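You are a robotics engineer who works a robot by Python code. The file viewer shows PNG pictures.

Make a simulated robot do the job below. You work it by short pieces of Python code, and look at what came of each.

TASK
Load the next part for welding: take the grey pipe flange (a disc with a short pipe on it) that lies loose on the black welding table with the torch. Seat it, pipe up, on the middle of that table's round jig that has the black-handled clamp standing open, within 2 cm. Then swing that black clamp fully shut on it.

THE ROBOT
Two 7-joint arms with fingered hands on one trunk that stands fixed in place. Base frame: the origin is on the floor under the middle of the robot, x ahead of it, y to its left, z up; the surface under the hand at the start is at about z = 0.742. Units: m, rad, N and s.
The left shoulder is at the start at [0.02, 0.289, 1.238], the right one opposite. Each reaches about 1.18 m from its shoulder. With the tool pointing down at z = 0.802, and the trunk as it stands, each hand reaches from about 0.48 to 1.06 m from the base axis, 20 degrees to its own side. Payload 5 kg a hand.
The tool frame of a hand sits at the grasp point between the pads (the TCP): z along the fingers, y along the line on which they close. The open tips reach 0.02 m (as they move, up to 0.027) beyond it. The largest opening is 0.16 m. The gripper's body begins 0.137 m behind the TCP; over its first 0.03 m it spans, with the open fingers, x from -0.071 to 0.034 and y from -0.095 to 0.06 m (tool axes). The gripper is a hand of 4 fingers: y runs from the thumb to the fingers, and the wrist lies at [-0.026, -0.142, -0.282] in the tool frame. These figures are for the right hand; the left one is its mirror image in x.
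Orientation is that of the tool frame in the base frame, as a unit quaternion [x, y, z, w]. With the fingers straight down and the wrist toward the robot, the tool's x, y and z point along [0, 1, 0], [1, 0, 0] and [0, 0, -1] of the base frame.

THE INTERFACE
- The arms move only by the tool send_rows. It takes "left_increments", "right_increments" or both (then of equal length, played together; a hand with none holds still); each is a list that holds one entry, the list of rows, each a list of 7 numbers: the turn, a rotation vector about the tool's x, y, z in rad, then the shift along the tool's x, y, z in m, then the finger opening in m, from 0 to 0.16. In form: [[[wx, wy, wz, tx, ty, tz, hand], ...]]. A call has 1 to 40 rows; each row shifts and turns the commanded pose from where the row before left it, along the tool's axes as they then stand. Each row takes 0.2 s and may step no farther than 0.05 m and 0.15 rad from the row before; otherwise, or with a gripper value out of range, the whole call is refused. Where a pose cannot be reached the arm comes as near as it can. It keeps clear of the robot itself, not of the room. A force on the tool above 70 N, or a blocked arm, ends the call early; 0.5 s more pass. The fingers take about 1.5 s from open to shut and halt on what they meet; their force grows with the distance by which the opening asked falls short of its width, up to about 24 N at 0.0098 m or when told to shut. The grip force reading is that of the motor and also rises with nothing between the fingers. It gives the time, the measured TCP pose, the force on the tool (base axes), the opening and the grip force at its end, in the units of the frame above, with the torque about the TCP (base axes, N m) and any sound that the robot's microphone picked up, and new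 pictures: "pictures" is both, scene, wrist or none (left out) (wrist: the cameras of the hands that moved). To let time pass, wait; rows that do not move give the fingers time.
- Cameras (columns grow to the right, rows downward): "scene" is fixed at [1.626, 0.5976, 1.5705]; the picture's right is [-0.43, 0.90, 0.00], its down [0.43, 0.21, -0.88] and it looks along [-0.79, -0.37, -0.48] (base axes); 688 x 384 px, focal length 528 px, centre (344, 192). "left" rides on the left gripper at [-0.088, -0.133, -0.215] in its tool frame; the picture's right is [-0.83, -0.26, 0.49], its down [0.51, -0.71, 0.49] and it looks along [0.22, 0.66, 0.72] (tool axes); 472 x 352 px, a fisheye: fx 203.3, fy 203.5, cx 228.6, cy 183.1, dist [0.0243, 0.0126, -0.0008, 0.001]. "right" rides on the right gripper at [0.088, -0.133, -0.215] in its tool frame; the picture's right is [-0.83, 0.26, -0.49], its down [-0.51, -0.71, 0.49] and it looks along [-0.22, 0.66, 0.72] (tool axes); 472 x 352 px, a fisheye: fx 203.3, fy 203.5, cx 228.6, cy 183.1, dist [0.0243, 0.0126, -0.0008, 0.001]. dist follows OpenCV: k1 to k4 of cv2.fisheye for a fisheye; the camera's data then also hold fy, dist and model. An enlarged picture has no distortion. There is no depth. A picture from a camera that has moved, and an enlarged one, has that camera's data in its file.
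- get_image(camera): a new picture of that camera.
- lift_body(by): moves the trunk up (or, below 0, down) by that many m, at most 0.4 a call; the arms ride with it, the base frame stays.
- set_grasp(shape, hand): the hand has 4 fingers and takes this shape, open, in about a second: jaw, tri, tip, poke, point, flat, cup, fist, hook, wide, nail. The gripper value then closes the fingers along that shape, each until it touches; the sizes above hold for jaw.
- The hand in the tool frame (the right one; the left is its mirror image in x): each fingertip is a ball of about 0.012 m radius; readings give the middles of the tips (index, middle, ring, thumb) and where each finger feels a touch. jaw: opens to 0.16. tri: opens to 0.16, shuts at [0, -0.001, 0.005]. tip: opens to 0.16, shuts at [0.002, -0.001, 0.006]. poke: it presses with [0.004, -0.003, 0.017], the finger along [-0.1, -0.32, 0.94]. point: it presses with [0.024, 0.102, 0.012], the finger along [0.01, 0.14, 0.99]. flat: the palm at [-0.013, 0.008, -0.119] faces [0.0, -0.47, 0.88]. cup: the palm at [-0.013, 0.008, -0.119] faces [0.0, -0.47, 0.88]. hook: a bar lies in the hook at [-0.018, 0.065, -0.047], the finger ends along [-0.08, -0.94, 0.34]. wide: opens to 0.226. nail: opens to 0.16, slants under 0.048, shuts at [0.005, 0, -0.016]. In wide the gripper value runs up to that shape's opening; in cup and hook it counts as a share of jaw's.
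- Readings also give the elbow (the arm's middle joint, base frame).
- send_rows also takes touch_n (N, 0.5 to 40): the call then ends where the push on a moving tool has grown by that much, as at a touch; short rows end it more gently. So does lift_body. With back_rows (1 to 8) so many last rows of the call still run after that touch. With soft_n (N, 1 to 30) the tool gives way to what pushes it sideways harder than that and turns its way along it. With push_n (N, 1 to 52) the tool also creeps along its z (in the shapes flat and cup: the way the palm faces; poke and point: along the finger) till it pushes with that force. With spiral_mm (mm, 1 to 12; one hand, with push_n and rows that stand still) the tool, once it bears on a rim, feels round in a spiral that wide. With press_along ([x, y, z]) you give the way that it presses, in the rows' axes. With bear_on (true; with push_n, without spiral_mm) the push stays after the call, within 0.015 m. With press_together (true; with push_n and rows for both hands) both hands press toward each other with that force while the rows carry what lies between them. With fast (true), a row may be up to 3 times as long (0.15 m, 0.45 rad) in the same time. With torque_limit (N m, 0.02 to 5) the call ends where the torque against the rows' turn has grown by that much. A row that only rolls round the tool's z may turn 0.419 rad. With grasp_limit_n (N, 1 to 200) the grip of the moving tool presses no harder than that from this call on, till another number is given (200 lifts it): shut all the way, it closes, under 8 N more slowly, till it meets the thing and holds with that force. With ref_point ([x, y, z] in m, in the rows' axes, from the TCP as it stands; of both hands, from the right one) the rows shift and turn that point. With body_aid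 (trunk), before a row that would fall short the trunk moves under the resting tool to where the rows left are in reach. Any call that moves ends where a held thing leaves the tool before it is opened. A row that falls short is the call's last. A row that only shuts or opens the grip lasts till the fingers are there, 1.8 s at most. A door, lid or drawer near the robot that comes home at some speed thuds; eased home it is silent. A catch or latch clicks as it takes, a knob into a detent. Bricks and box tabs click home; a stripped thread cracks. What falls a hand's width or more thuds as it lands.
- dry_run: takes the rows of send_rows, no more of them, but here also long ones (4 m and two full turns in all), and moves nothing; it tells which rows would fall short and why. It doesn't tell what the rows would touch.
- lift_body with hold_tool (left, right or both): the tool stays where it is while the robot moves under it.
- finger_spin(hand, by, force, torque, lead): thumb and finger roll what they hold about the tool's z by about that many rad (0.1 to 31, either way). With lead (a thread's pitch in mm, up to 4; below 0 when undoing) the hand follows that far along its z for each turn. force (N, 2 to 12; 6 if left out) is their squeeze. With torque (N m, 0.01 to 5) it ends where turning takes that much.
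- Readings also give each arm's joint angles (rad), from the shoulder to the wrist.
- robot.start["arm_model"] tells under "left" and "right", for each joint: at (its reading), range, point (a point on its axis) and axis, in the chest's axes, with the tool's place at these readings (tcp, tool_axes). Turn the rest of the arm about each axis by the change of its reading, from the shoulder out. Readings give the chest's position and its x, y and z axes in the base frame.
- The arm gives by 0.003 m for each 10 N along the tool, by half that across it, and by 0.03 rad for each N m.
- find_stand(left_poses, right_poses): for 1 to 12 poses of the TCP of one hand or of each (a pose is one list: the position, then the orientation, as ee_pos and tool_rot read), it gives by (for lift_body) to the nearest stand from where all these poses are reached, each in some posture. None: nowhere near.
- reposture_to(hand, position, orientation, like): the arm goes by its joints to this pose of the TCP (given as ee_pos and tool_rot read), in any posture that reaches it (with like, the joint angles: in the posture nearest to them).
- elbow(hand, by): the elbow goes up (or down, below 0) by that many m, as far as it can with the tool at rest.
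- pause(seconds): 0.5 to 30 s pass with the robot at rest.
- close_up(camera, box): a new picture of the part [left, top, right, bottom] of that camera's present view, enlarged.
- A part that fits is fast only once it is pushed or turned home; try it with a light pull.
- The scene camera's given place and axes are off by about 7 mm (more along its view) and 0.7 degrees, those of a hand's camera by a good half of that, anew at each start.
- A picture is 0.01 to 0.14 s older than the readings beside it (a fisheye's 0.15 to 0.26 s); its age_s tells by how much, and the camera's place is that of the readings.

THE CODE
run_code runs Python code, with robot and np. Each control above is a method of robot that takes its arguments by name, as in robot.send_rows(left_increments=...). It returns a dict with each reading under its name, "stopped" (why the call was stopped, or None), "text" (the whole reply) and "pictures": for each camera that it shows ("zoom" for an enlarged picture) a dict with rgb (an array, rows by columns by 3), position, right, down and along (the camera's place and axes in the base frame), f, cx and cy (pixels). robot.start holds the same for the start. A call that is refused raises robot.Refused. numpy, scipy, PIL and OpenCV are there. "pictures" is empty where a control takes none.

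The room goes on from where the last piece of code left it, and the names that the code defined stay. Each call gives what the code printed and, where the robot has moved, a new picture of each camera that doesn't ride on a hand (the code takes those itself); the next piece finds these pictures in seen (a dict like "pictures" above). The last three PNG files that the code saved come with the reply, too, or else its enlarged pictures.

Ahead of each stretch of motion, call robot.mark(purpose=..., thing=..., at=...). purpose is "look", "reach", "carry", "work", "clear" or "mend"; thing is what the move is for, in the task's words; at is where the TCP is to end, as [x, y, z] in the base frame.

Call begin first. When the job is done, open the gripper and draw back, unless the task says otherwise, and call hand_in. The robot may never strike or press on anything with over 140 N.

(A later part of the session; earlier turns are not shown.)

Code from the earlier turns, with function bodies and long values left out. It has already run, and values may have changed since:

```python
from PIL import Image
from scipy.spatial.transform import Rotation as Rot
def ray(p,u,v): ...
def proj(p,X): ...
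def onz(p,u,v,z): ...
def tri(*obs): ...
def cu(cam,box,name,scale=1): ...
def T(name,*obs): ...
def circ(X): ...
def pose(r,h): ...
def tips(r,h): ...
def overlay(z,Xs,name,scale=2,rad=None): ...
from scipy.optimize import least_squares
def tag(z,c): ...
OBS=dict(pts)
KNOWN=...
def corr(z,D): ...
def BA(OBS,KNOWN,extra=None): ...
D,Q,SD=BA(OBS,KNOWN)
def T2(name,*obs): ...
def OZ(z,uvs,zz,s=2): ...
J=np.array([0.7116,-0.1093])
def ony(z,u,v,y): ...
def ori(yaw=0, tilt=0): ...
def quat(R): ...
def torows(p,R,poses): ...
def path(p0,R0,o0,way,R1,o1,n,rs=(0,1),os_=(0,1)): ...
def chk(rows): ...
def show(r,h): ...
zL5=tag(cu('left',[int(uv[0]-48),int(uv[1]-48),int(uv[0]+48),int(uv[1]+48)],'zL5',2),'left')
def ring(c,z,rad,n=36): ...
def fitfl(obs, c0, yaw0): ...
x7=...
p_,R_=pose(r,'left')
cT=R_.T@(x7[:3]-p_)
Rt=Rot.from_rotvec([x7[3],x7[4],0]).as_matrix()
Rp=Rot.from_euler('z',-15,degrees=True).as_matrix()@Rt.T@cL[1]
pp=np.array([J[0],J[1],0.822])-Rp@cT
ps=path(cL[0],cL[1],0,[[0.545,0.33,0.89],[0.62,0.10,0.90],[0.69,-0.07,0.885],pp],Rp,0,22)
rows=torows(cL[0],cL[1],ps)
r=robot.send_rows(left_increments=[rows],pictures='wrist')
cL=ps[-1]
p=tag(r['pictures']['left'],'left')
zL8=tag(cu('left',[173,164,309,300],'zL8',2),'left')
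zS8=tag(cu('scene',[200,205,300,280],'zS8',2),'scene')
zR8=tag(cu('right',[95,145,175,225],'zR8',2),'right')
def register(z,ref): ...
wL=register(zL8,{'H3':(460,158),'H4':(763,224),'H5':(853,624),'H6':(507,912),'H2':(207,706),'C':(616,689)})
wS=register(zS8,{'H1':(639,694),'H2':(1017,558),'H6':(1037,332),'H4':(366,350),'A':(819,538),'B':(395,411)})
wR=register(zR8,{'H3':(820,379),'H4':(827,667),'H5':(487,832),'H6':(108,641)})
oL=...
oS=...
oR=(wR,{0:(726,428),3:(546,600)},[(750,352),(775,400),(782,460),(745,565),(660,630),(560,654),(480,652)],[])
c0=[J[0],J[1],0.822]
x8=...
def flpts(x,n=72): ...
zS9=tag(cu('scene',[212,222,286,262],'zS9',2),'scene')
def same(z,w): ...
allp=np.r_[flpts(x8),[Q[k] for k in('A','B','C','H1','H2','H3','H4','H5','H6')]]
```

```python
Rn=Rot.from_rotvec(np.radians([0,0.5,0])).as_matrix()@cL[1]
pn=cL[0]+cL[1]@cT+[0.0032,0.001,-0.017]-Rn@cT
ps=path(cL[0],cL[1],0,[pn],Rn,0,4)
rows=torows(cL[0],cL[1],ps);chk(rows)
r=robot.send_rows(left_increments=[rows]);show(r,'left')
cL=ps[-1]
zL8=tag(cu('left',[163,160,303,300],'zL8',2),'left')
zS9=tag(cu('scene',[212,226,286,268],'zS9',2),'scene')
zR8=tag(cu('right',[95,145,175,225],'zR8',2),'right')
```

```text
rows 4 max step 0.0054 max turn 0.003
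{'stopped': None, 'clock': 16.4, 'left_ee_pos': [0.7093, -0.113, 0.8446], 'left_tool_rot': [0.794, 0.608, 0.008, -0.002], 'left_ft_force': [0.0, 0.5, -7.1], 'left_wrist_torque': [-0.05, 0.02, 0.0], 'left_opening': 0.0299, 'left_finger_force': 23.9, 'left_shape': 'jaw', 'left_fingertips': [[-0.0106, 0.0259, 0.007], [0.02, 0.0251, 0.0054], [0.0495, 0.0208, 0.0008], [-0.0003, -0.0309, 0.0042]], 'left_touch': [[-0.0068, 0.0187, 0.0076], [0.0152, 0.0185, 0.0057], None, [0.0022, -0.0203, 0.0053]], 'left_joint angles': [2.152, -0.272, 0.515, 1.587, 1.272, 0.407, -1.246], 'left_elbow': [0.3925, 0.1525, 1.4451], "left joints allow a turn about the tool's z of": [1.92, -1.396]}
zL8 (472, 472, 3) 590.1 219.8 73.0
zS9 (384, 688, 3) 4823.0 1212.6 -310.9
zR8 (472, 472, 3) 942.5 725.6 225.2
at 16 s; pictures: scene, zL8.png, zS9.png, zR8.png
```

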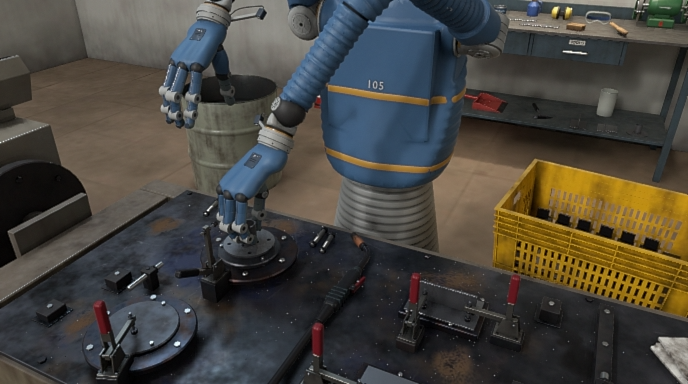

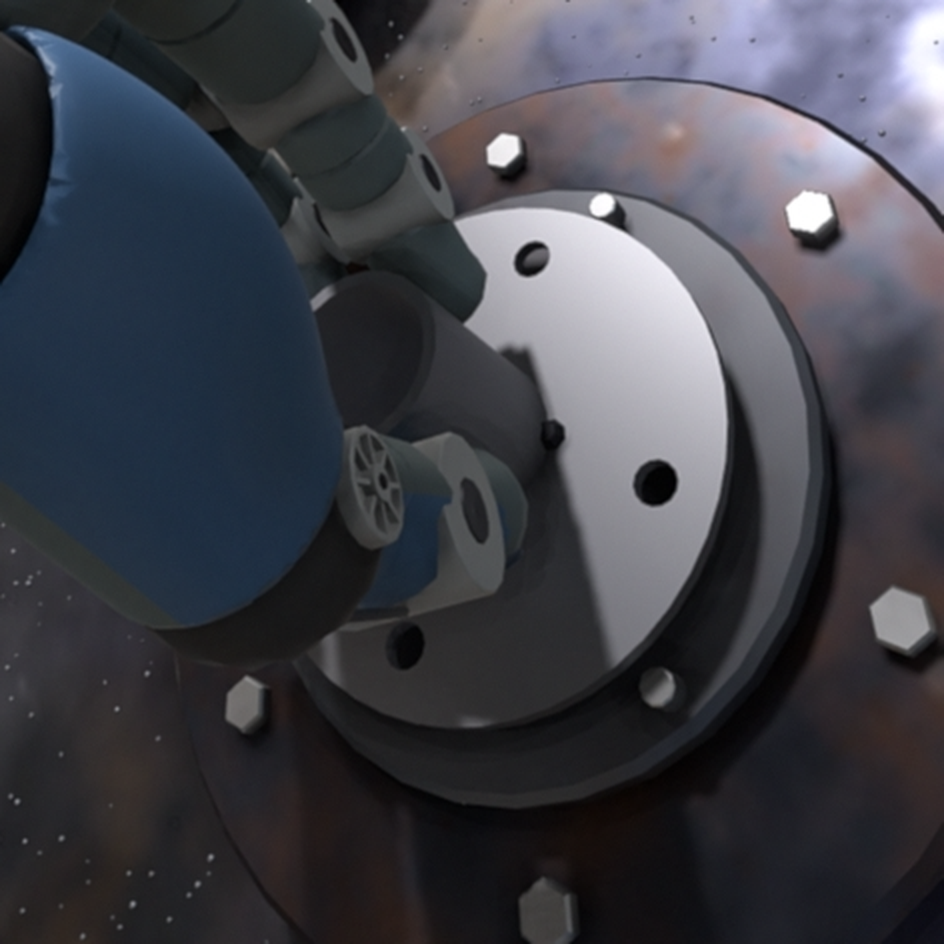

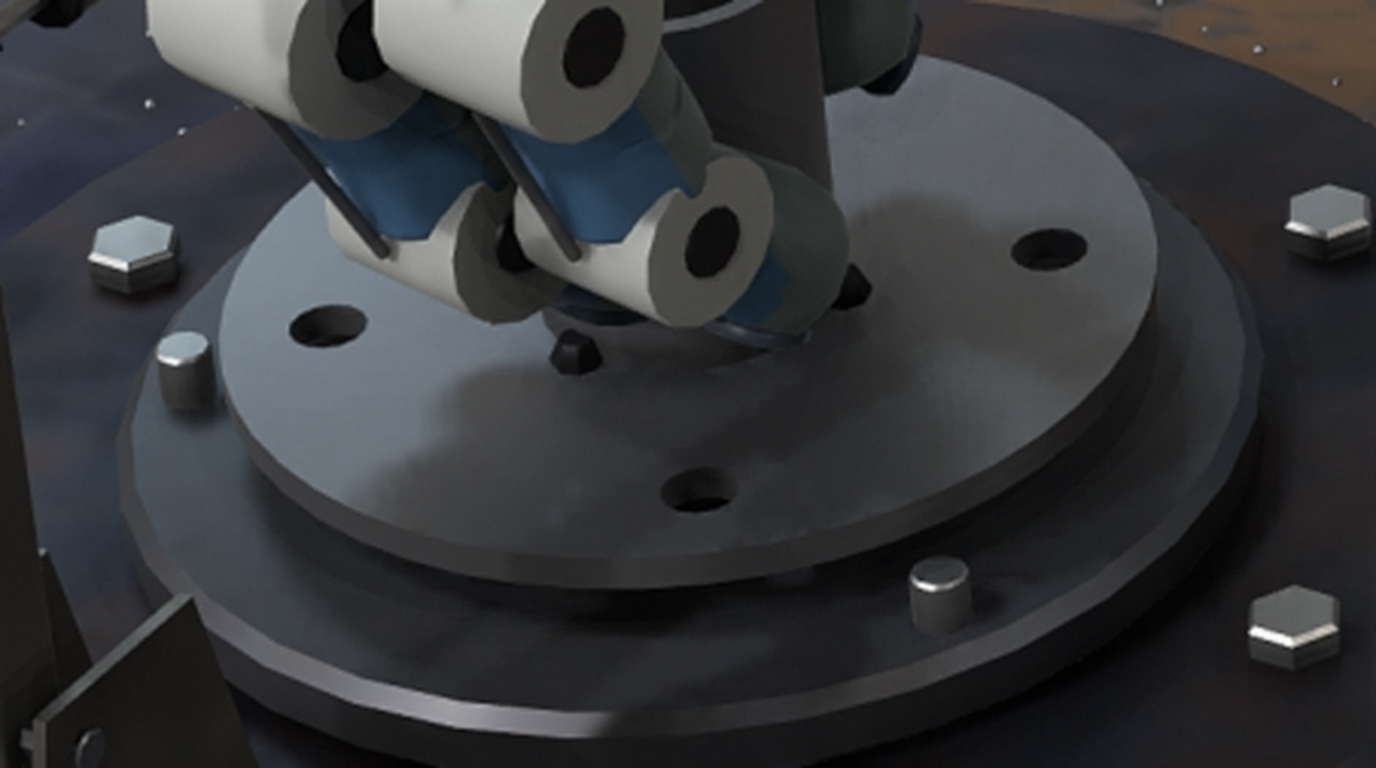

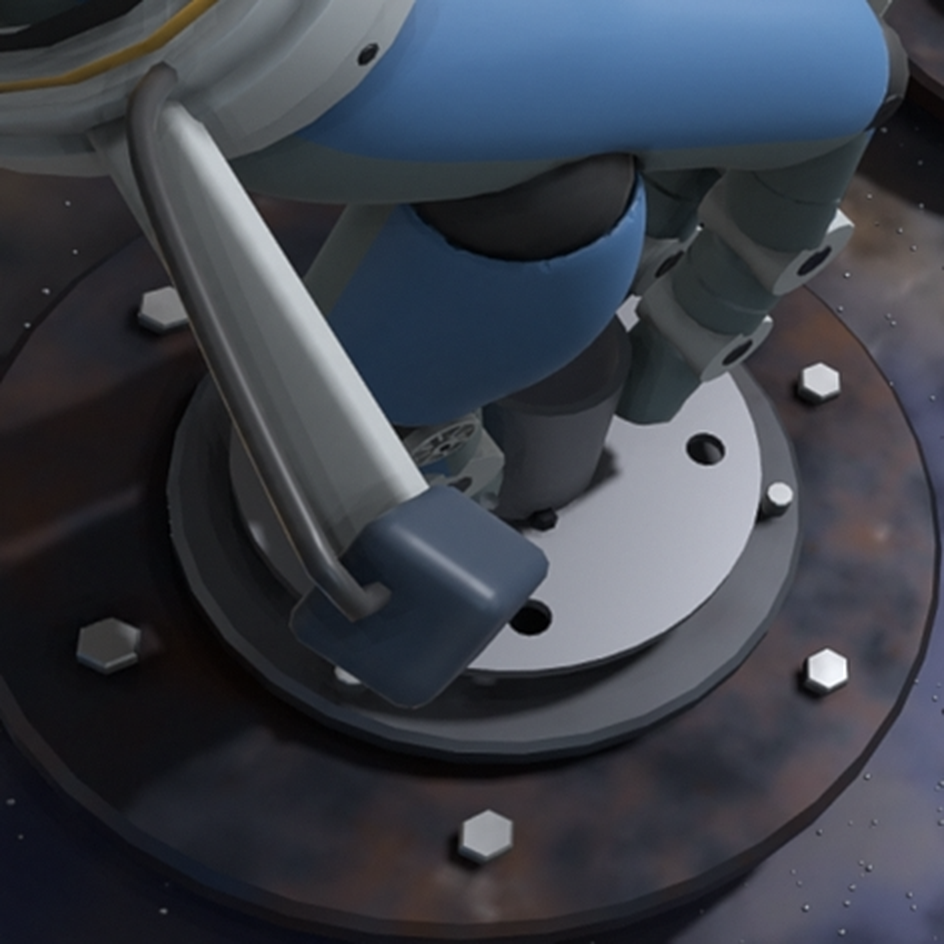

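```python
wL=register(zL8,{'H3':(504,152),'H4':(810,214),'H5':(901,621),'H6':(546,912),'H2':(245,705),'C':(659,688),'B':(602,206)})
wS=register(zS9,{'H2':(1294,611),'H6':(1329,209),'H4':(134,239),'A':(940,574),'B':(183,347)})
wR=register(zR8,{'H3':(819,382),'H4':(826,669),'H5':(486,834),'H6':(108,643),'B':(779,495)})
oL=(wL,{0:(532,258),3:(655,482),2:(405,645)},[(535,207),(460,217),(600,219),(660,258),(708,325),(727,420),(705,535),(630,655),(550,708),(470,726),(380,715),(310,680)],[])
oS=(wS,{0:(328,326),1:(699,490),2:(1049,248)},[(219,335),(245,245),(300,181),(250,420),(350,502),(480,545),(620,559),(800,543),(960,486),(1090,390),(1157,250),(1120,160),(1030,93),(930,56)],[])
oR=(wR,{0:(706,449),3:(529,617)},[(735,380),(757,430),(761,475),(730,575),(650,645),(550,671),(475,669)],[])
c0=[J[0],J[1],0.81]
for o in ([oL],[oS],[oL,oS],[oR,oS],[oL,oS,oR]): x9=fitfl(o,c0,-0.95)
print('offset',x9[:2]-J,[round(np.linalg.norm(Q[k][:2]-x9[:2])-0.069,4) for k in 'ABC'])
```

```text
reg [-0.0006 -0.0006  0.0034  0.0013 -0.      0.0013] res px 1.458
reg [ 0.0006  0.0003 -0.0003  0.0012  0.0013  0.0011] res px 0.444
reg [-0.0013  0.0002  0.0009  0.0005 -0.0004  0.0004] res px 0.49799999999999994
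centre [ 0.7098 -0.1082  0.8142] tilt rx,ry deg [1.73 0.59] yaw -53.5 rms mm 0.49
centre [ 0.7089 -0.1103  0.8069] tilt rx,ry deg [-0.32  0.31] yaw -53.6 rms mm 0.28
centre [ 0.7121 -0.1075  0.8097] tilt rx,ry deg [0.05 0.12] yaw -54.1 rms mm 0.6
centre [ 0.7115 -0.1082  0.8091] tilt rx,ry deg [-0.18  0.1 ] yaw -53.9 rms mm 0.38
centre [ 0.7119 -0.1078  0.8095] tilt rx,ry deg [0.1  0.06] yaw -54.1 rms mm 0.61
offset [0.00029605 0.00151868] [np.float64(-0.0), np.float64(0.0027), np.float64(0.0017)]
at 16 s; pictures: none, as the robot has not moved
```

```python
ps=[(cL[0]+[0,-0.0011,-0.001],cL[1],0)]+[(cL[0]+[0,-0.0011,-0.001-0.002*i],cL[1],0) for i in range(1,9)]
rows=torows(cL[0],cL[1],ps);chk(rows)
r=robot.send_rows(left_increments=[rows],touch_n=6);show(r,'left');print(r['text'][:300])
zL8=tag(cu('left',[163,160,303,300],'zL8',2),'left')
zS9=tag(cu('scene',[212,226,286,268],'zS9',2),'scene')
zR8=tag(cu('right',[95,145,175,225],'zR8',2),'right')
```

```text
rows 9 max step 0.002 max turn 0.0
{'stopped': "stopped in row 9 (left hand): the force on the tool changed by as much as was asked; the commanded pose now lies on the row's line, as far along as the tool got", 'clock': 18.8, 'left_ee_pos': [0.7079, -0.1145, 0.8325], 'left_tool_rot': [0.795, 0.607, 0.008, -0.001], 'left_ft_force': [0.5, 0.0, -5.5], 'left_wrist_torque': [-0.09, 0.0, 0.01], 'left_opening': 0.03, 'left_finger_force': 24.2, 'left_shape': 'jaw', 'left_fingertips': [[-0.0106, 0.0259, 0.007], [0.02, 0.0251, 0.0054], [0.0495, 0.0208, 0.0008], [-0.0003, -0.0309, 0.0042]], 'left_touch': [[-0.0066, 0.0187, 0.0073], [0.0152, 0.0183, 0.0053], None, [0.0025, -0.021, 0.0046]], 'left_joint angles': [2.073, -0.188, 0.607, 1.581, 1.206, 0.515, -1.297], 'left_elbow': [0.4147, 0.1866, 1.4226], "left joints allow a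 turn about the tool's z of": [1.92, -1.396]}
clock: 18.8
left_ee_pos: [0.7079, -0.1145, 0.8325]
left_tool_rot: [0.795, 0.607, 0.008, -0.001]
left_ft_force: [0.5, 0.0, -5.5]
left_wrist_torque: [-0.09, 0.0, 0.01]
left_opening: 0.03
left_finger_force: 24.2
left_shape: jaw
left_fingertips: [[-0.0106, 0.0259, 0.007], [0.02, 0.0251, 0.0054], [0.0495
zL8 (472, 472, 3) 590.1 219.8 73.0
zS9 (384, 688, 3) 4823.0 1212.6 -310.9
zR8 (472, 472, 3) 942.5 725.6 225.2
at 19 s; pictures: scene, zL8.png, zS9.png, zR8.png
```

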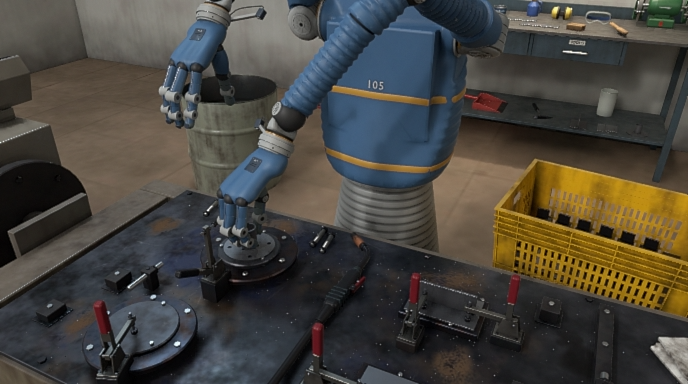

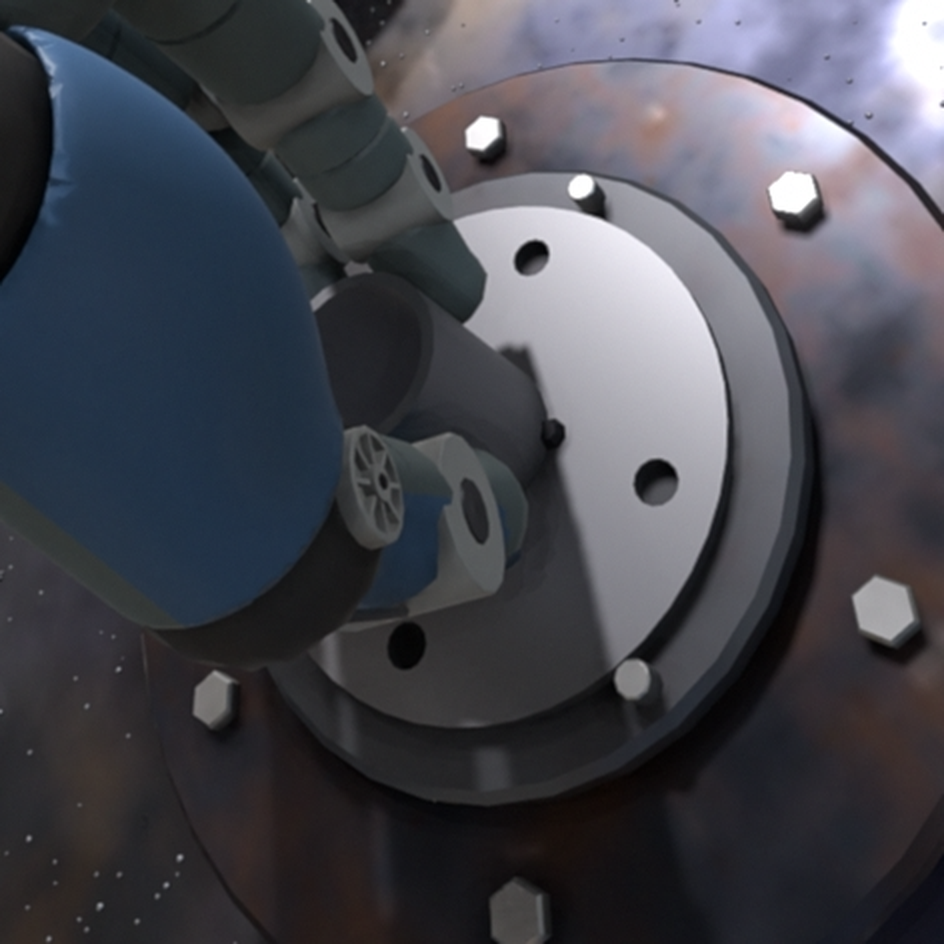

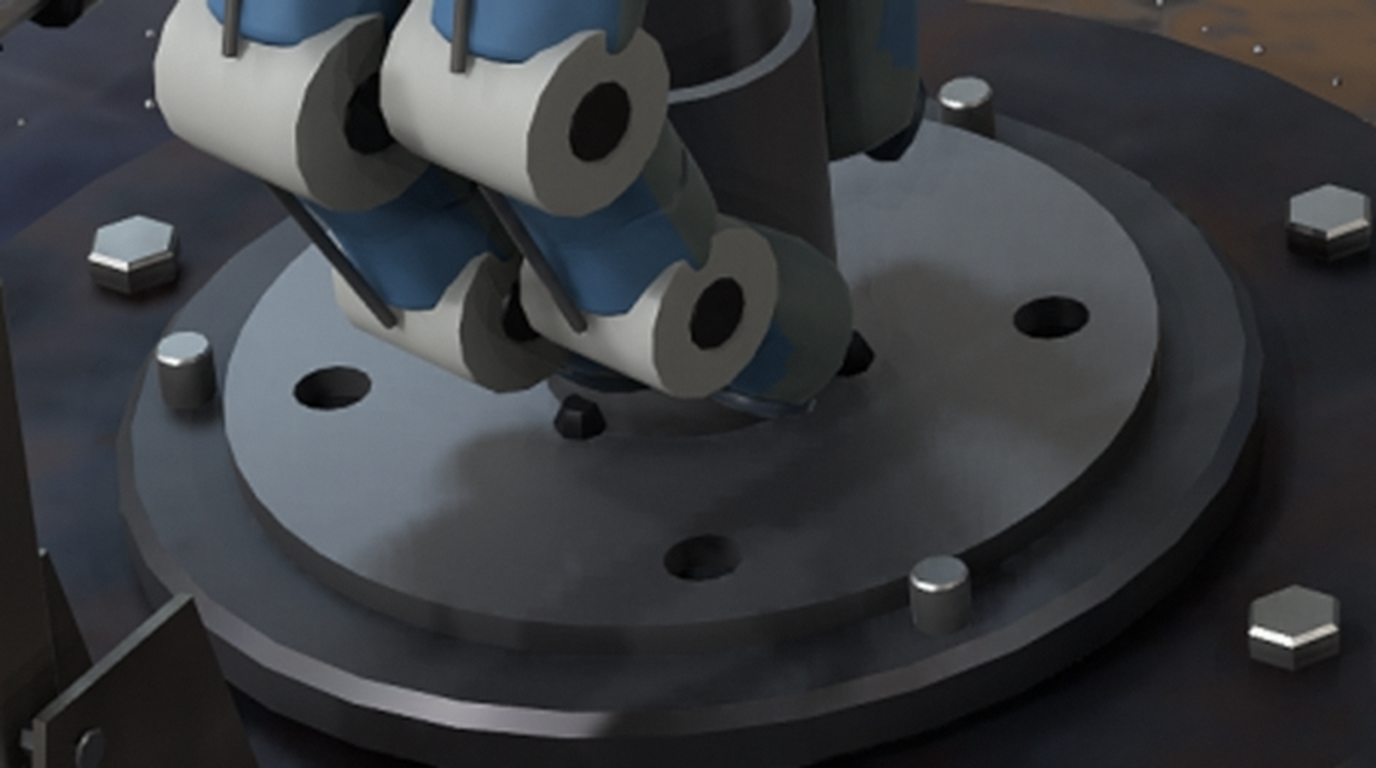

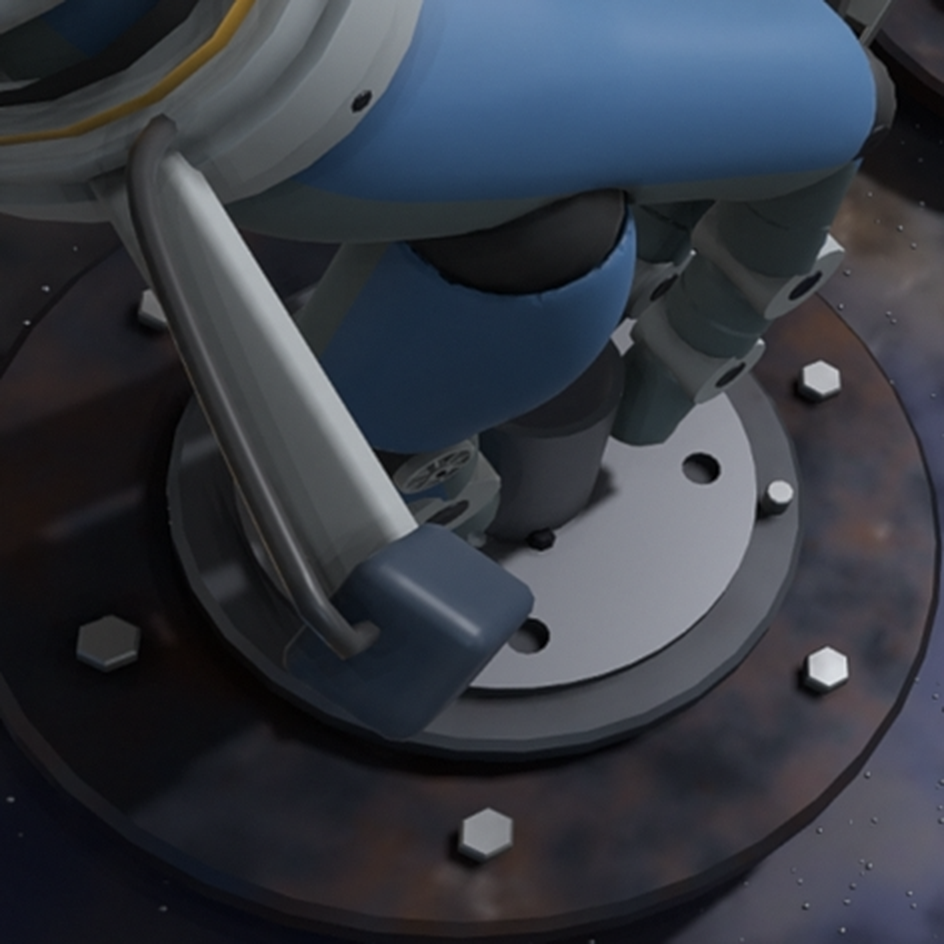

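```python
PIV=np.array([0.847,-0.1093,0.812])
def hpt(th,rr): return PIV+rr*np.array([np.cos(np.radians(th)),0,np.sin(np.radians(th))])
pLn,RLn=pose(r,'left');pR,RR=pose(r,'right')
for t0,t1 in((10,50),(20,55),(20,82),(30,60),(30,92)):
    Rg=ori(90,t0);g=hpt(30,0.115)-Rg@[0,0,0.005]
    pre=g-Rg[:,2]*0.07
    psR=[(pR,RR,0.16),(pR,RR,0.16),(np.array([0.8,-0.25,1.06]),ori(45,t0/2),0.1),(pre,Rg,0.06),(g,Rg,0.06)]
    for u in (.25,.5,.75,1):
        Ru=ori(90,t0+(t1-t0)*u);psR.append((hpt(30+62*u,0.115)-Ru@[0,0,0.005],Ru,0.0))
    psL=[(pLn+[0,0,0.08],RLn,0.07),(np.array([0.66,0.1,1.03]),ori(-5),0.07)]+[(np.array([0.62,0.27,1.06]),ori(0),0.07)]*7
    print(t0,t1,robot.dry_run(left_increments=[torows(pLn,RLn,psL)],right_increments=[torows(pR,RR,psR)])['text'])
```

```text
10 50 right hand would fall short: row 4, 5, 6 (row 4: the arm is stretched; short by 0.025 m and 0.087 rad; another posture of the arm reaches the last pose; with body_aid the robot looks for a place from which the rows are in reach)
left fingertips at the last pose, as now bent (base frame): [[0.645, 0.259, 1.054], [0.645, 0.289, 1.055], [0.639, 0.318, 1.061], [0.588, 0.269, 1.057]]
right fingertips at the last pose, as now bent (base frame): [[0.835, -0.017, 0.921], [0.855, -0.016, 0.944], [0.869, -0.015, 0.97], [0.841, -0.201, 0.931]]
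20 55 every row is in reach
left fingertips at the last pose, as now bent (base frame): [[0.645, 0.259, 1.054], [0.645, 0.289, 1.055], [0.639, 0.318, 1.061], [0.588, 0.269, 1.057]]
right fingertips at the last pose, as now bent (base frame): [[0.836, -0.017, 0.921], [0.854, -0.016, 0.945], [0.866, -0.015, 0.972], [0.841, -0.201, 0.931]]
20 82 every row is in reach
left fingertips at the last pose, as now bent (base frame): [[0.645, 0.259, 1.054], [0.645, 0.289, 1.055], [0.639, 0.318, 1.061], [0.588, 0.269, 1.057]]
right fingertips at the last pose, as now bent (base frame): [[0.841, -0.017, 0.919], [0.846, -0.016, 0.949], [0.844, -0.015, 0.978], [0.84, -0.201, 0.93]]
30 60 every row is in reach
left fingertips at the last pose, as now bent (base frame): [[0.645, 0.259, 1.054], [0.645, 0.289, 1.055], [0.639, 0.318, 1.061], [0.588, 0.269, 1.057]]
right fingertips at the last pose, as now bent (base frame): [[0.837, -0.017, 0.92], [0.853, -0.016, 0.946], [0.862, -0.015, 0.974], [0.841, -0.201, 0.931]]
30 92 every row is in reach
left fingertips at the last pose, as now bent (base frame): [[0.645, 0.259, 1.054], [0.645, 0.289, 1.055], [0.639, 0.318, 1.061], [0.588, 0.269, 1.057]]
right fingertips at the last pose, as now bent (base frame): [[0.843, -0.017, 0.919], [0.843, -0.016, 0.949], [0.836, -0.015, 0.978], [0.84, -0.201, 0.93]]
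at 19 s; pictures: scene
```

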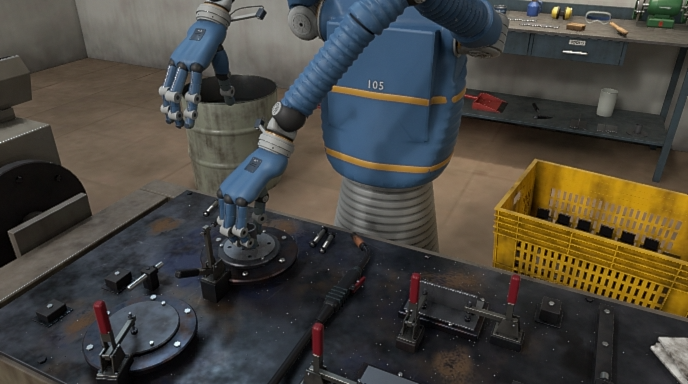

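```python
endL=np.array([0.62,0.22,1.02])
robot.mark(purpose='clear',thing='grey pipe flange',at=endL.tolist())
p0=pLn+[0,0,-0.001]
ps=[(p0,RLn,0.0),(p0,RLn,0.062)]+path(p0,RLn,0.062,[p0+[0,0,0.03],p0+[-0.002,0.003,0.065],[0.675,-0.02,0.975],endL],ori(0),0.08,17,rs=(0.2,1),os_=(0.3,1))
rows=torows(pLn,RLn,ps);chk(rows)
for q in ps[:8]: print(q[0].round(3))
r=robot.send_rows(left_increments=[rows]);show(r,'left')
zS9=tag(cu('scene',[170,212,300,305],'zS9',2),'scene')
zR8=tag(cu('right',[95,145,175,225],'zR8',2),'right')
```

```text
rows 19 max step 0.0361 max turn 0.025
[ 0.708 -0.114  0.832]
[ 0.708 -0.114  0.832]
[ 0.708 -0.114  0.839]
[ 0.708 -0.114  0.853]
[ 0.707 -0.114  0.876]
[ 0.705 -0.11   0.904]
[ 0.699 -0.093  0.929]
[ 0.689 -0.066  0.951]
{'stopped': None, 'clock': 24.2, 'left_ee_pos': [0.6182, 0.221, 1.0202], 'left_tool_rot': [0.705, 0.71, 0.0, 0.001], 'left_ft_force': [0.1, 0.3, -0.2], 'left_wrist_torque': [0.0, 0.0, 0.01], 'left_opening': 0.0781, 'left_finger_force': 0.0, 'left_shape': 'jaw', 'left_fingertips': [[-0.0107, 0.0514, 0.0067], [0.0184, 0.0522, 0.0061], [0.0486, 0.0532, 0.0], [-0.0003, -0.054, 0.0052]], 'left_joint angles': [2.651, 0.387, 0.37, 2.196, 1.264, 0.524, -1.408], 'left_elbow': [0.2449, 0.4439, 1.5931], "left joints allow a turn about the tool's z of": [0.349, -5.76]}
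zS9 (384, 688, 3) 2178.1 794.1 -82.6
zR8 (472, 472, 3) 942.5 725.6 225.2
at 24 s; pictures: scene, zS9.png, zR8.png
```

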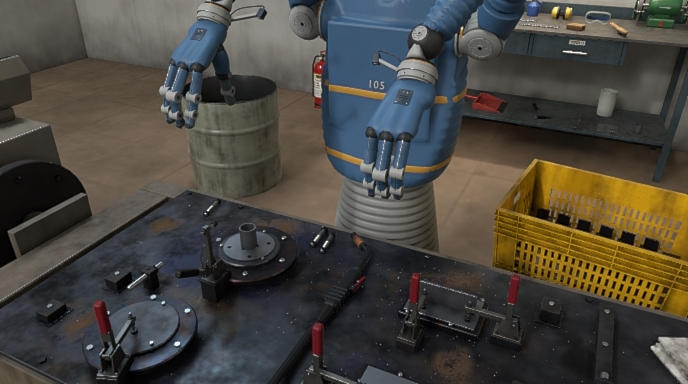

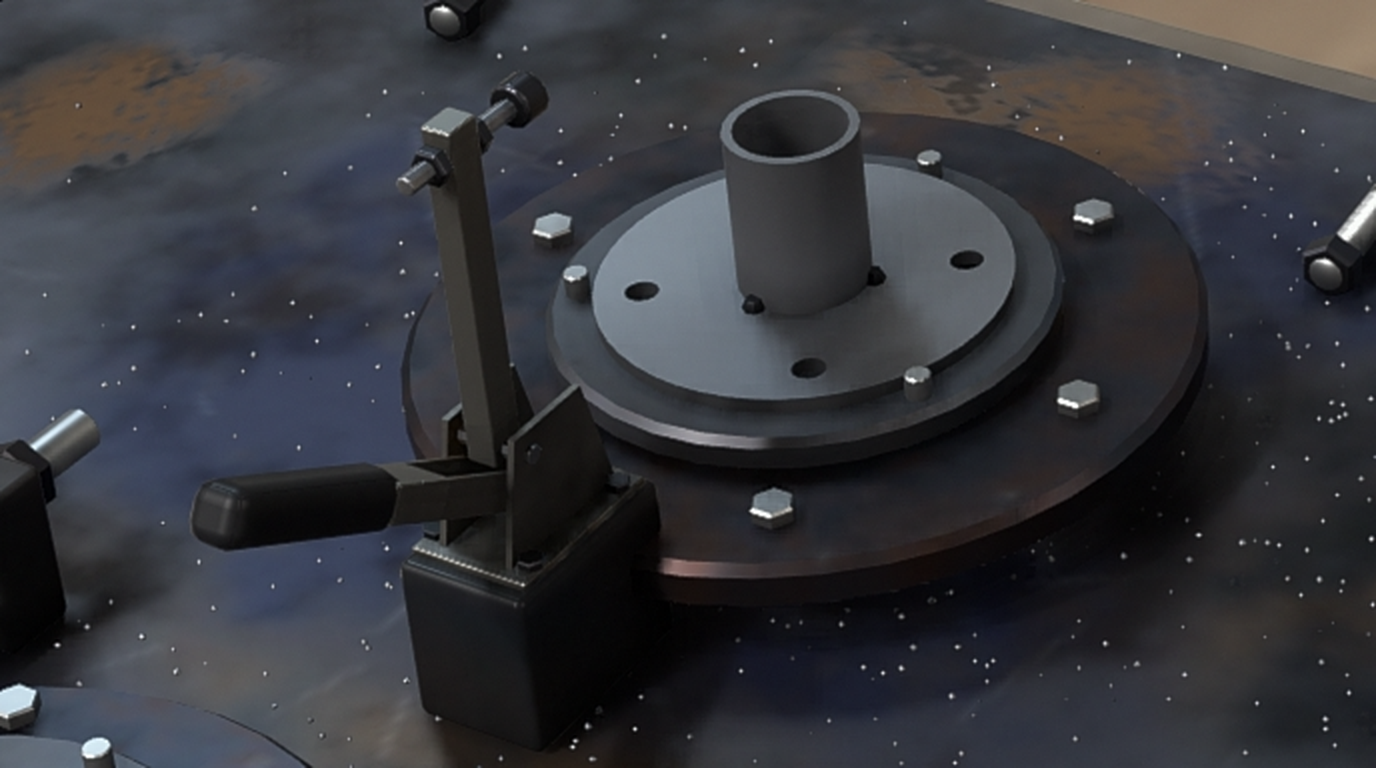

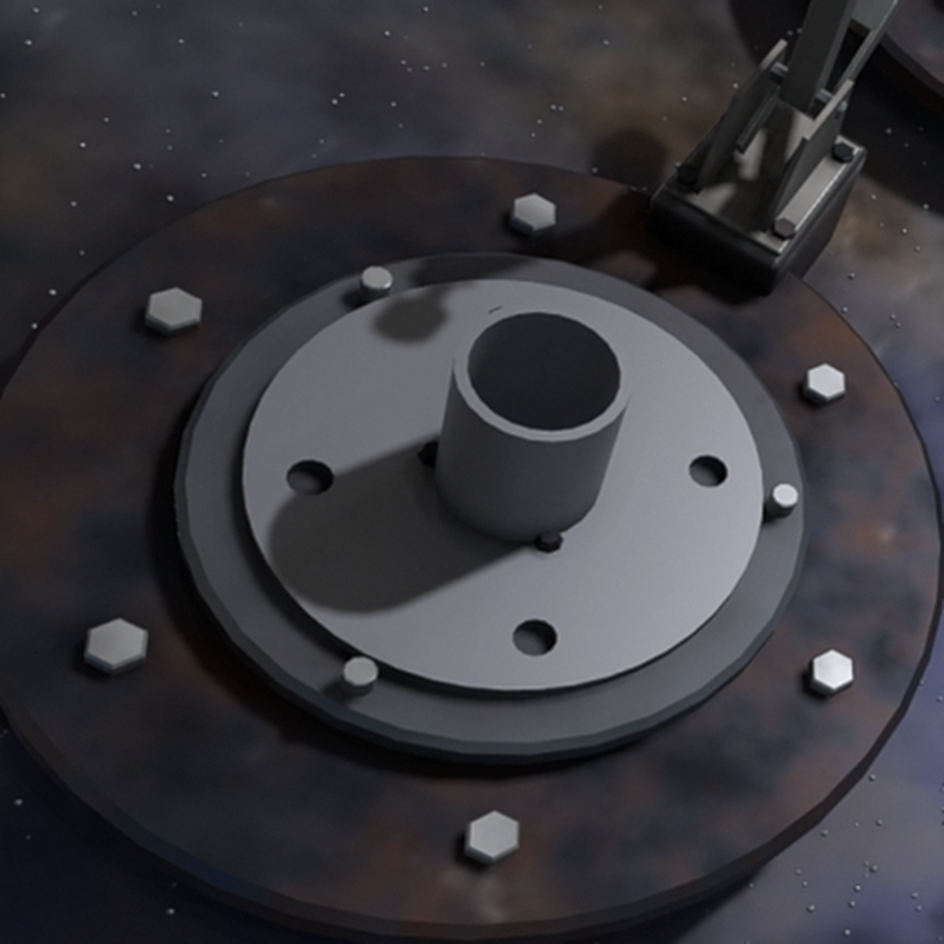

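```python
PIV=np.array([0.847,-0.1093,0.811])
pR,RR=pose(r,'right')
t0=25;Rg=ori(90,t0);g=hpt(30,0.104)-Rg@[0,0,0.005];pre=g-Rg[:,2]*0.05
ps=path(pR,RR,0.16,[[0.76,-0.19,1.06],g-Rg[:,2]*0.13,pre],Rg,0.06,18,rs=(0,0.85),os_=(0.1,0.8))
rows=torows(pR,RR,ps);chk(rows)
for q in ps[8:]: print(q[0].round(3))
d=robot.dry_run(right_increments=[rows]);print(d['text'])
if 'every row is in reach' in d['text']:
    robot.mark(purpose='reach',thing='black clamp handle',at=g.round(4).tolist())
    r=robot.send_rows(right_increments=[rows],pictures='wrist');show(r,'right');cR=ps[-1]
    p=tag(r['pictures']['right'],'right');Image.fromarray(p['rgb']).resize((944,704),Image.LANCZOS).save('r1.png')
    uv=proj(p,hpt(30,0.07))[0];print(uv)
    zR10=tag(cu('right',[int(uv[0]-60),int(uv[1]-60),int(uv[0]+60),int(uv[1]+60)],'zR10',2),'right')
    overlay(corr(zR10,D),[hpt(30,x) for x in np.arange(0,0.136,0.015)]+[Q['armtop'],Q['piv']+[0,-0.027,0]],'zR10')
    zS10=tag(cu('scene',[140,190,280,305],'zS10',2),'scene')
```

```text
rows 18 max step 0.0359 max turn 0.133
[ 0.769 -0.184  1.057]
[ 0.795 -0.164  1.047]
[ 0.821 -0.143  1.034]
[ 0.846 -0.124  1.018]
[ 0.867 -0.112  0.999]
[ 0.885 -0.109  0.979]
[ 0.898 -0.109  0.955]
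[ 0.907 -0.109  0.934]
[ 0.912 -0.109  0.92 ]
[ 0.914 -0.109  0.913]
every row is in reach
right fingertips at the last pose, as now bent (base frame): [[0.905, -0.019, 0.905], [0.933, -0.018, 0.917], [0.957, -0.017, 0.935], [0.915, -0.203, 0.911]]
{'stopped': None, 'clock': 29.0, 'right_ee_pos': [0.9138, -0.1098, 0.9159], 'right_tool_rot': [0.0, 0.976, 0.002, 0.216], 'right_ft_force': [-0.6, 1.0, 0.2], 'right_wrist_torque': [-0.01, -0.05, -0.01], 'right_opening': 0.0604, 'right_finger_force': 0.1, 'right_shape': 'jaw', 'right_fingertips': [[0.0096, 0.0422, 0.006], [-0.0197, 0.042, 0.0055], [-0.0478, 0.0428, 0.0], [0.0004, -0.0435, 0.0058]], 'right_joint angles': [1.751, 0.365, 1.016, 0.988, -0.531, -0.674, -1.58], 'right_elbow': [0.447, -0.4214, 1.299], "right joints allow a turn about the tool's z of": [3.491, -0.524]}
[191.38584818 229.82526306]
zR10 (472, 472, 3) 683.2 388.8 51.1
zS10 (384, 688, 3) 1761.4 791.4 6.7
at 29 s; pictures: scene, r1.png, zR10.png, zS10.png
```

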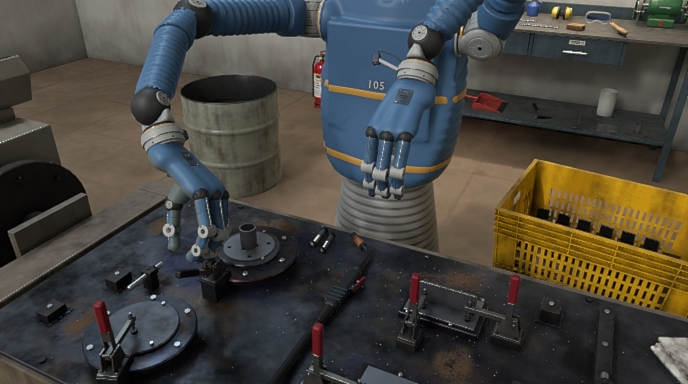

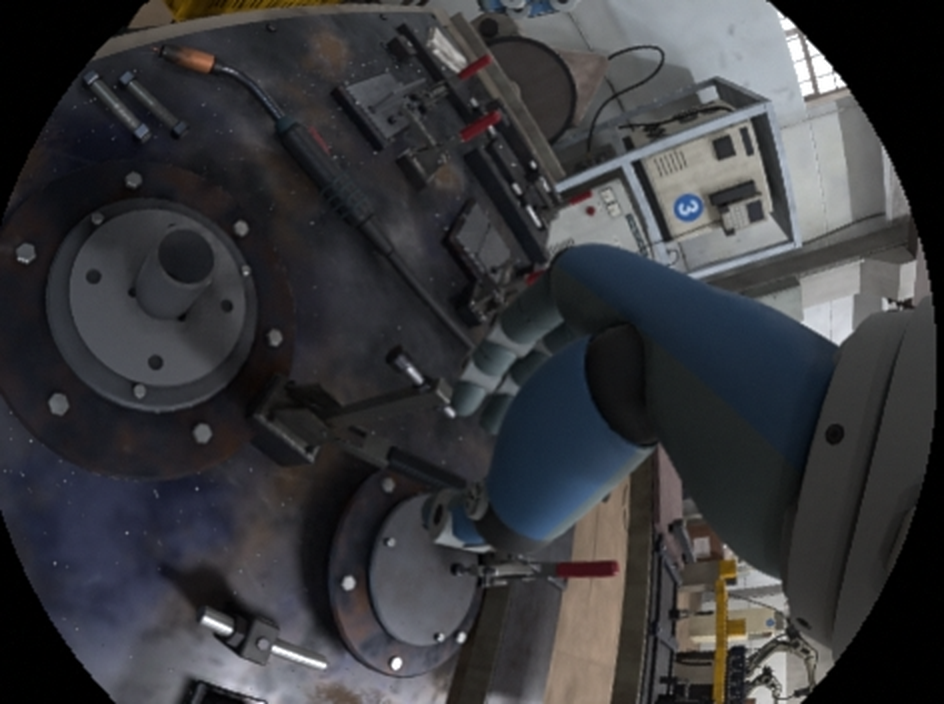

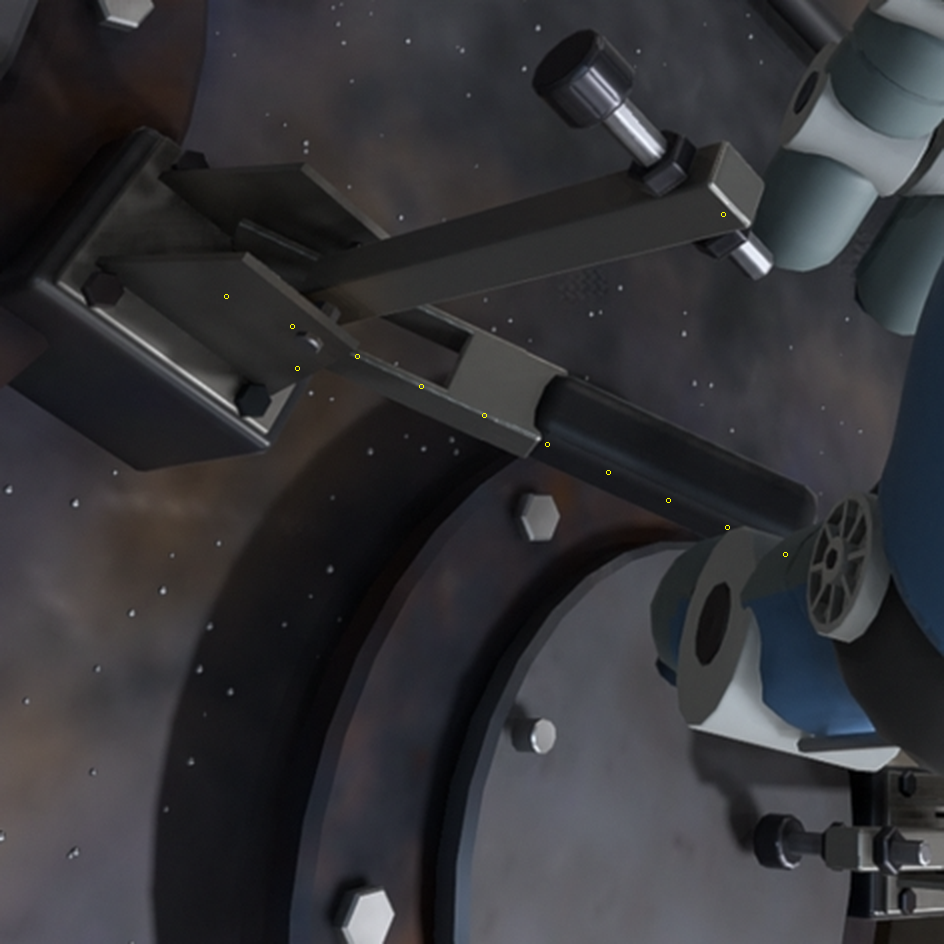

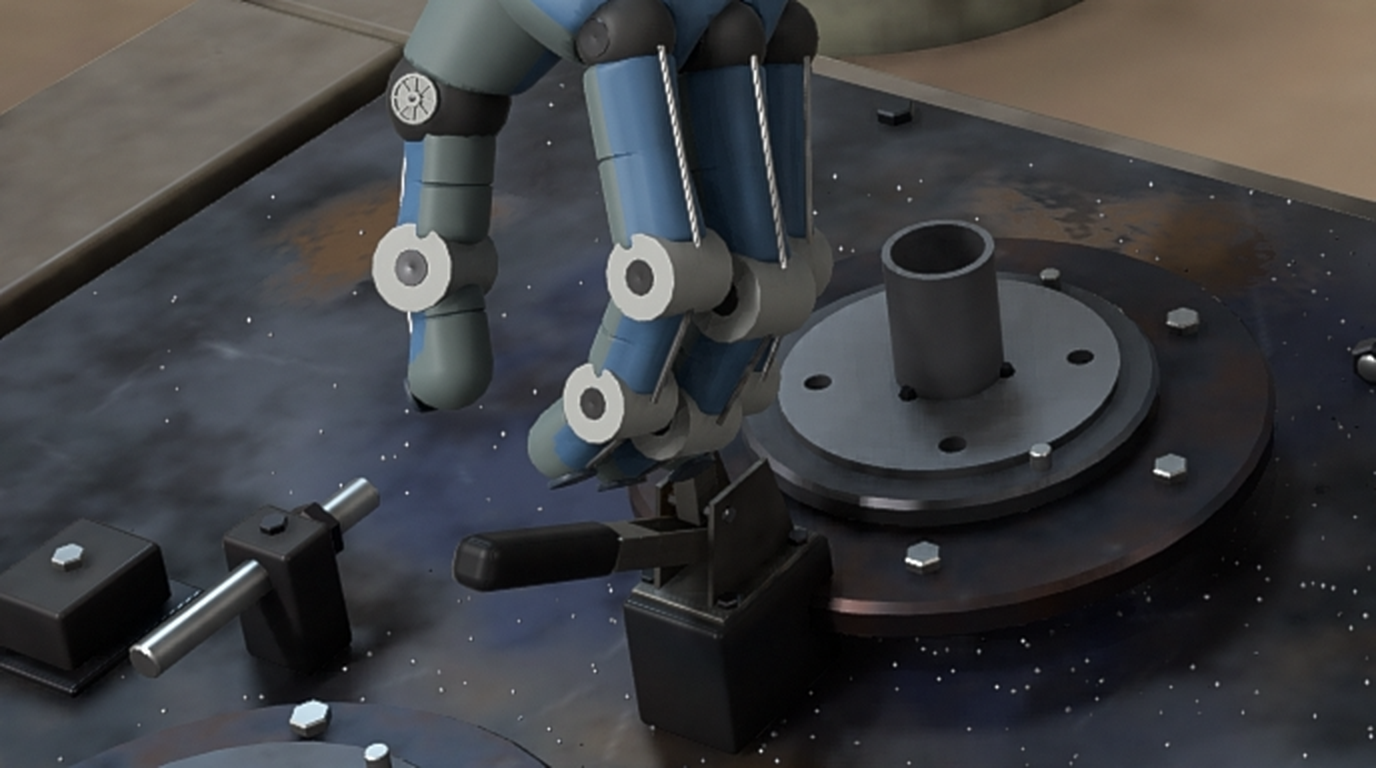

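```python
zR11=tag(cu('right',[30,95,150,230],'zR11',2),'right')
zR12=tag(cu('right',[55,130,145,225],'zR12',2),'right')
```

```text
zR11 (472, 472, 3) 426.4 645.1 307.4
zR12 (472, 472, 3) 673.7 764.1 261.5
at 29 s; pictures: zR11.png, zR12.png
```

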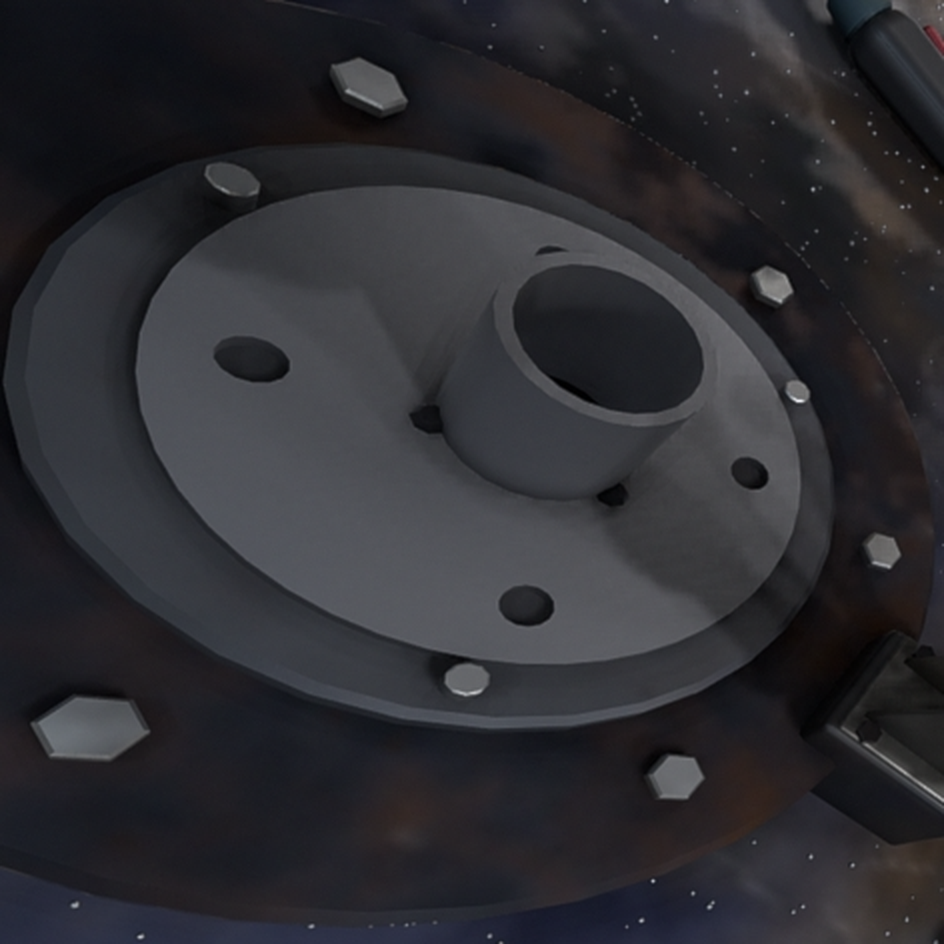

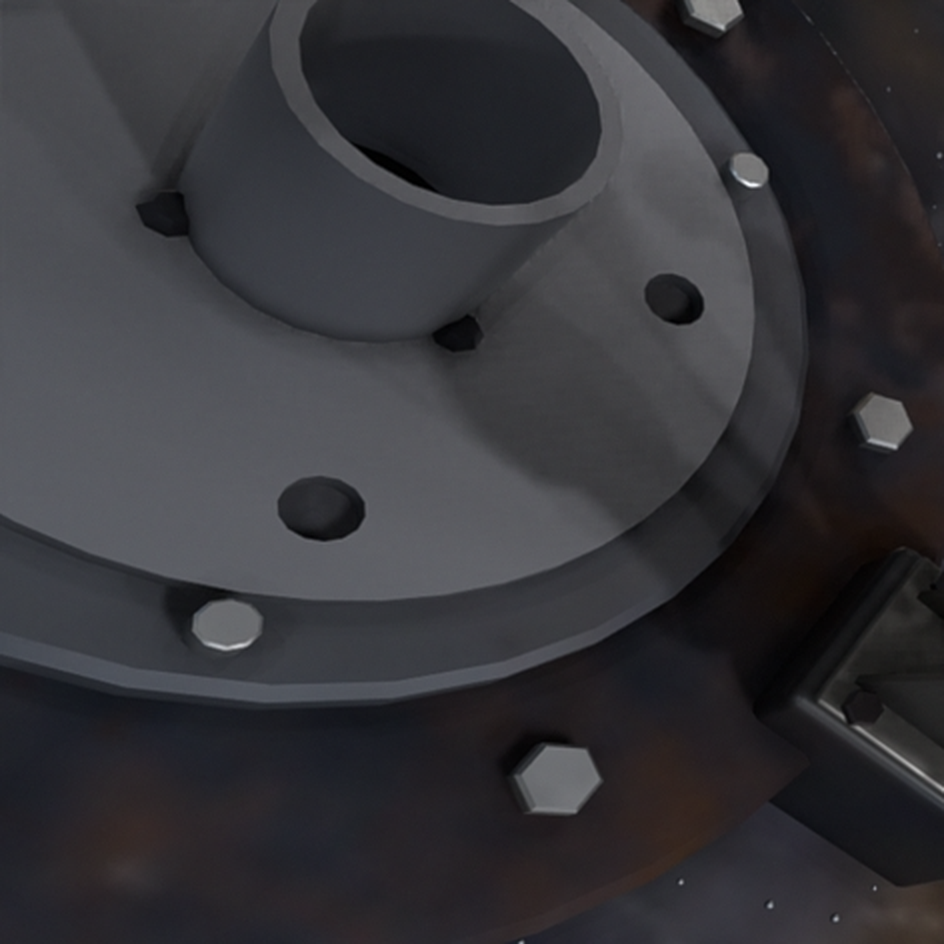

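```python
O2={k:list(v) for k,v in OBS.items()}
for k,uv in dict(H1=(882,551),H2=(772,286),H6=(369,86),H4=(93,728),H3=(677,776),A=(797,391),B=(467,679),C=(232,180)).items(): O2[k].append((zR11,*uv))
for k,uv in dict(armtop=(737,186),j2p2=(541,736),j2h2=(540,516),j2h3=(369,917)).items(): O2[k].append((zR10,*uv))
for k,uv in dict(H3=(484,134),H4=(794,194),H5=(885,610),H6=(518,914),H2=(214,700),C=(635,679),B=(583,186)).items(): O2[k].append((zL8,*uv))
O2['h1'].append((zL5,538,198))
D2,Q2,SD2=BA(O2,KNOWN)
for c in D2: print(c,D2[c].round(4))
for k in ('A','B','C','H1','H3','armtop','piv','j2p2'): print(k,Q2[k].round(4),(Q2[k]-Q[k]).round(4),SD2[k].round(4))
D2['none']=np.zeros(6)
sh=Q2['armtop']-Q['armtop']
overlay(corr(zR10,D2),[hpt(30,x)+sh+[0,0,0.001] for x in np.arange(0,0.136,0.015)]+[Q2['armtop'],Q2['piv']+[0,-0.027,0],Q2['j2p2'],Q2['j2h2']],'o1')
overlay(corr(zS10,D2),tips(r,'right'),'o2',rad=0.012)
```

```text
cost 22.24279051238784 n 221 max 1.970464058991549
scene [-0.0019 -0.0016  0.0091  0.0016 -0.0013 -0.0076]
left [ 0.0018  0.0044 -0.0055 -0.0031 -0.0003  0.002 ]
right [-0.0033 -0.0002 -0.0013  0.0015 -0.0014  0.0079]
A [ 0.741  -0.0446  0.8003] [-0.0026  0.002   0.0005] [0.0006 0.0006 0.001 ]
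B [ 0.7422 -0.1695  0.8002] [-0.0023  0.0021  0.0002] [0.0006 0.0005 0.001 ]
C [ 0.6389 -0.1075  0.8003] [-0.0023  0.0017  0.0004] [0.0005 0.0005 0.001 ]
H1 [ 0.7967 -0.0596  0.7864] [-0.0026  0.0019  0.0001] [0.0005 0.0006 0.001 ]
H3 [ 0.7942 -0.1592  0.7863] [-0.0027  0.0023 -0.0001] [0.0006 0.0006 0.001 ]
armtop [ 0.8561 -0.1076  0.938 ] [-0.0025  0.0015 -0.0005] [0.0007 0.0006 0.001 ]
piv [ 0.8562 -0.0941  0.8326] [-0.0026  0.0018 -0.0002] [0.0007 0.0007 0.0011]
j2p2 [ 0.9781 -0.1468  0.8002] [-0.0025  0.0025 -0.0002] [0.0007 0.0008 0.001 ]
at 29 s; pictures: o1.png, o2.png
```

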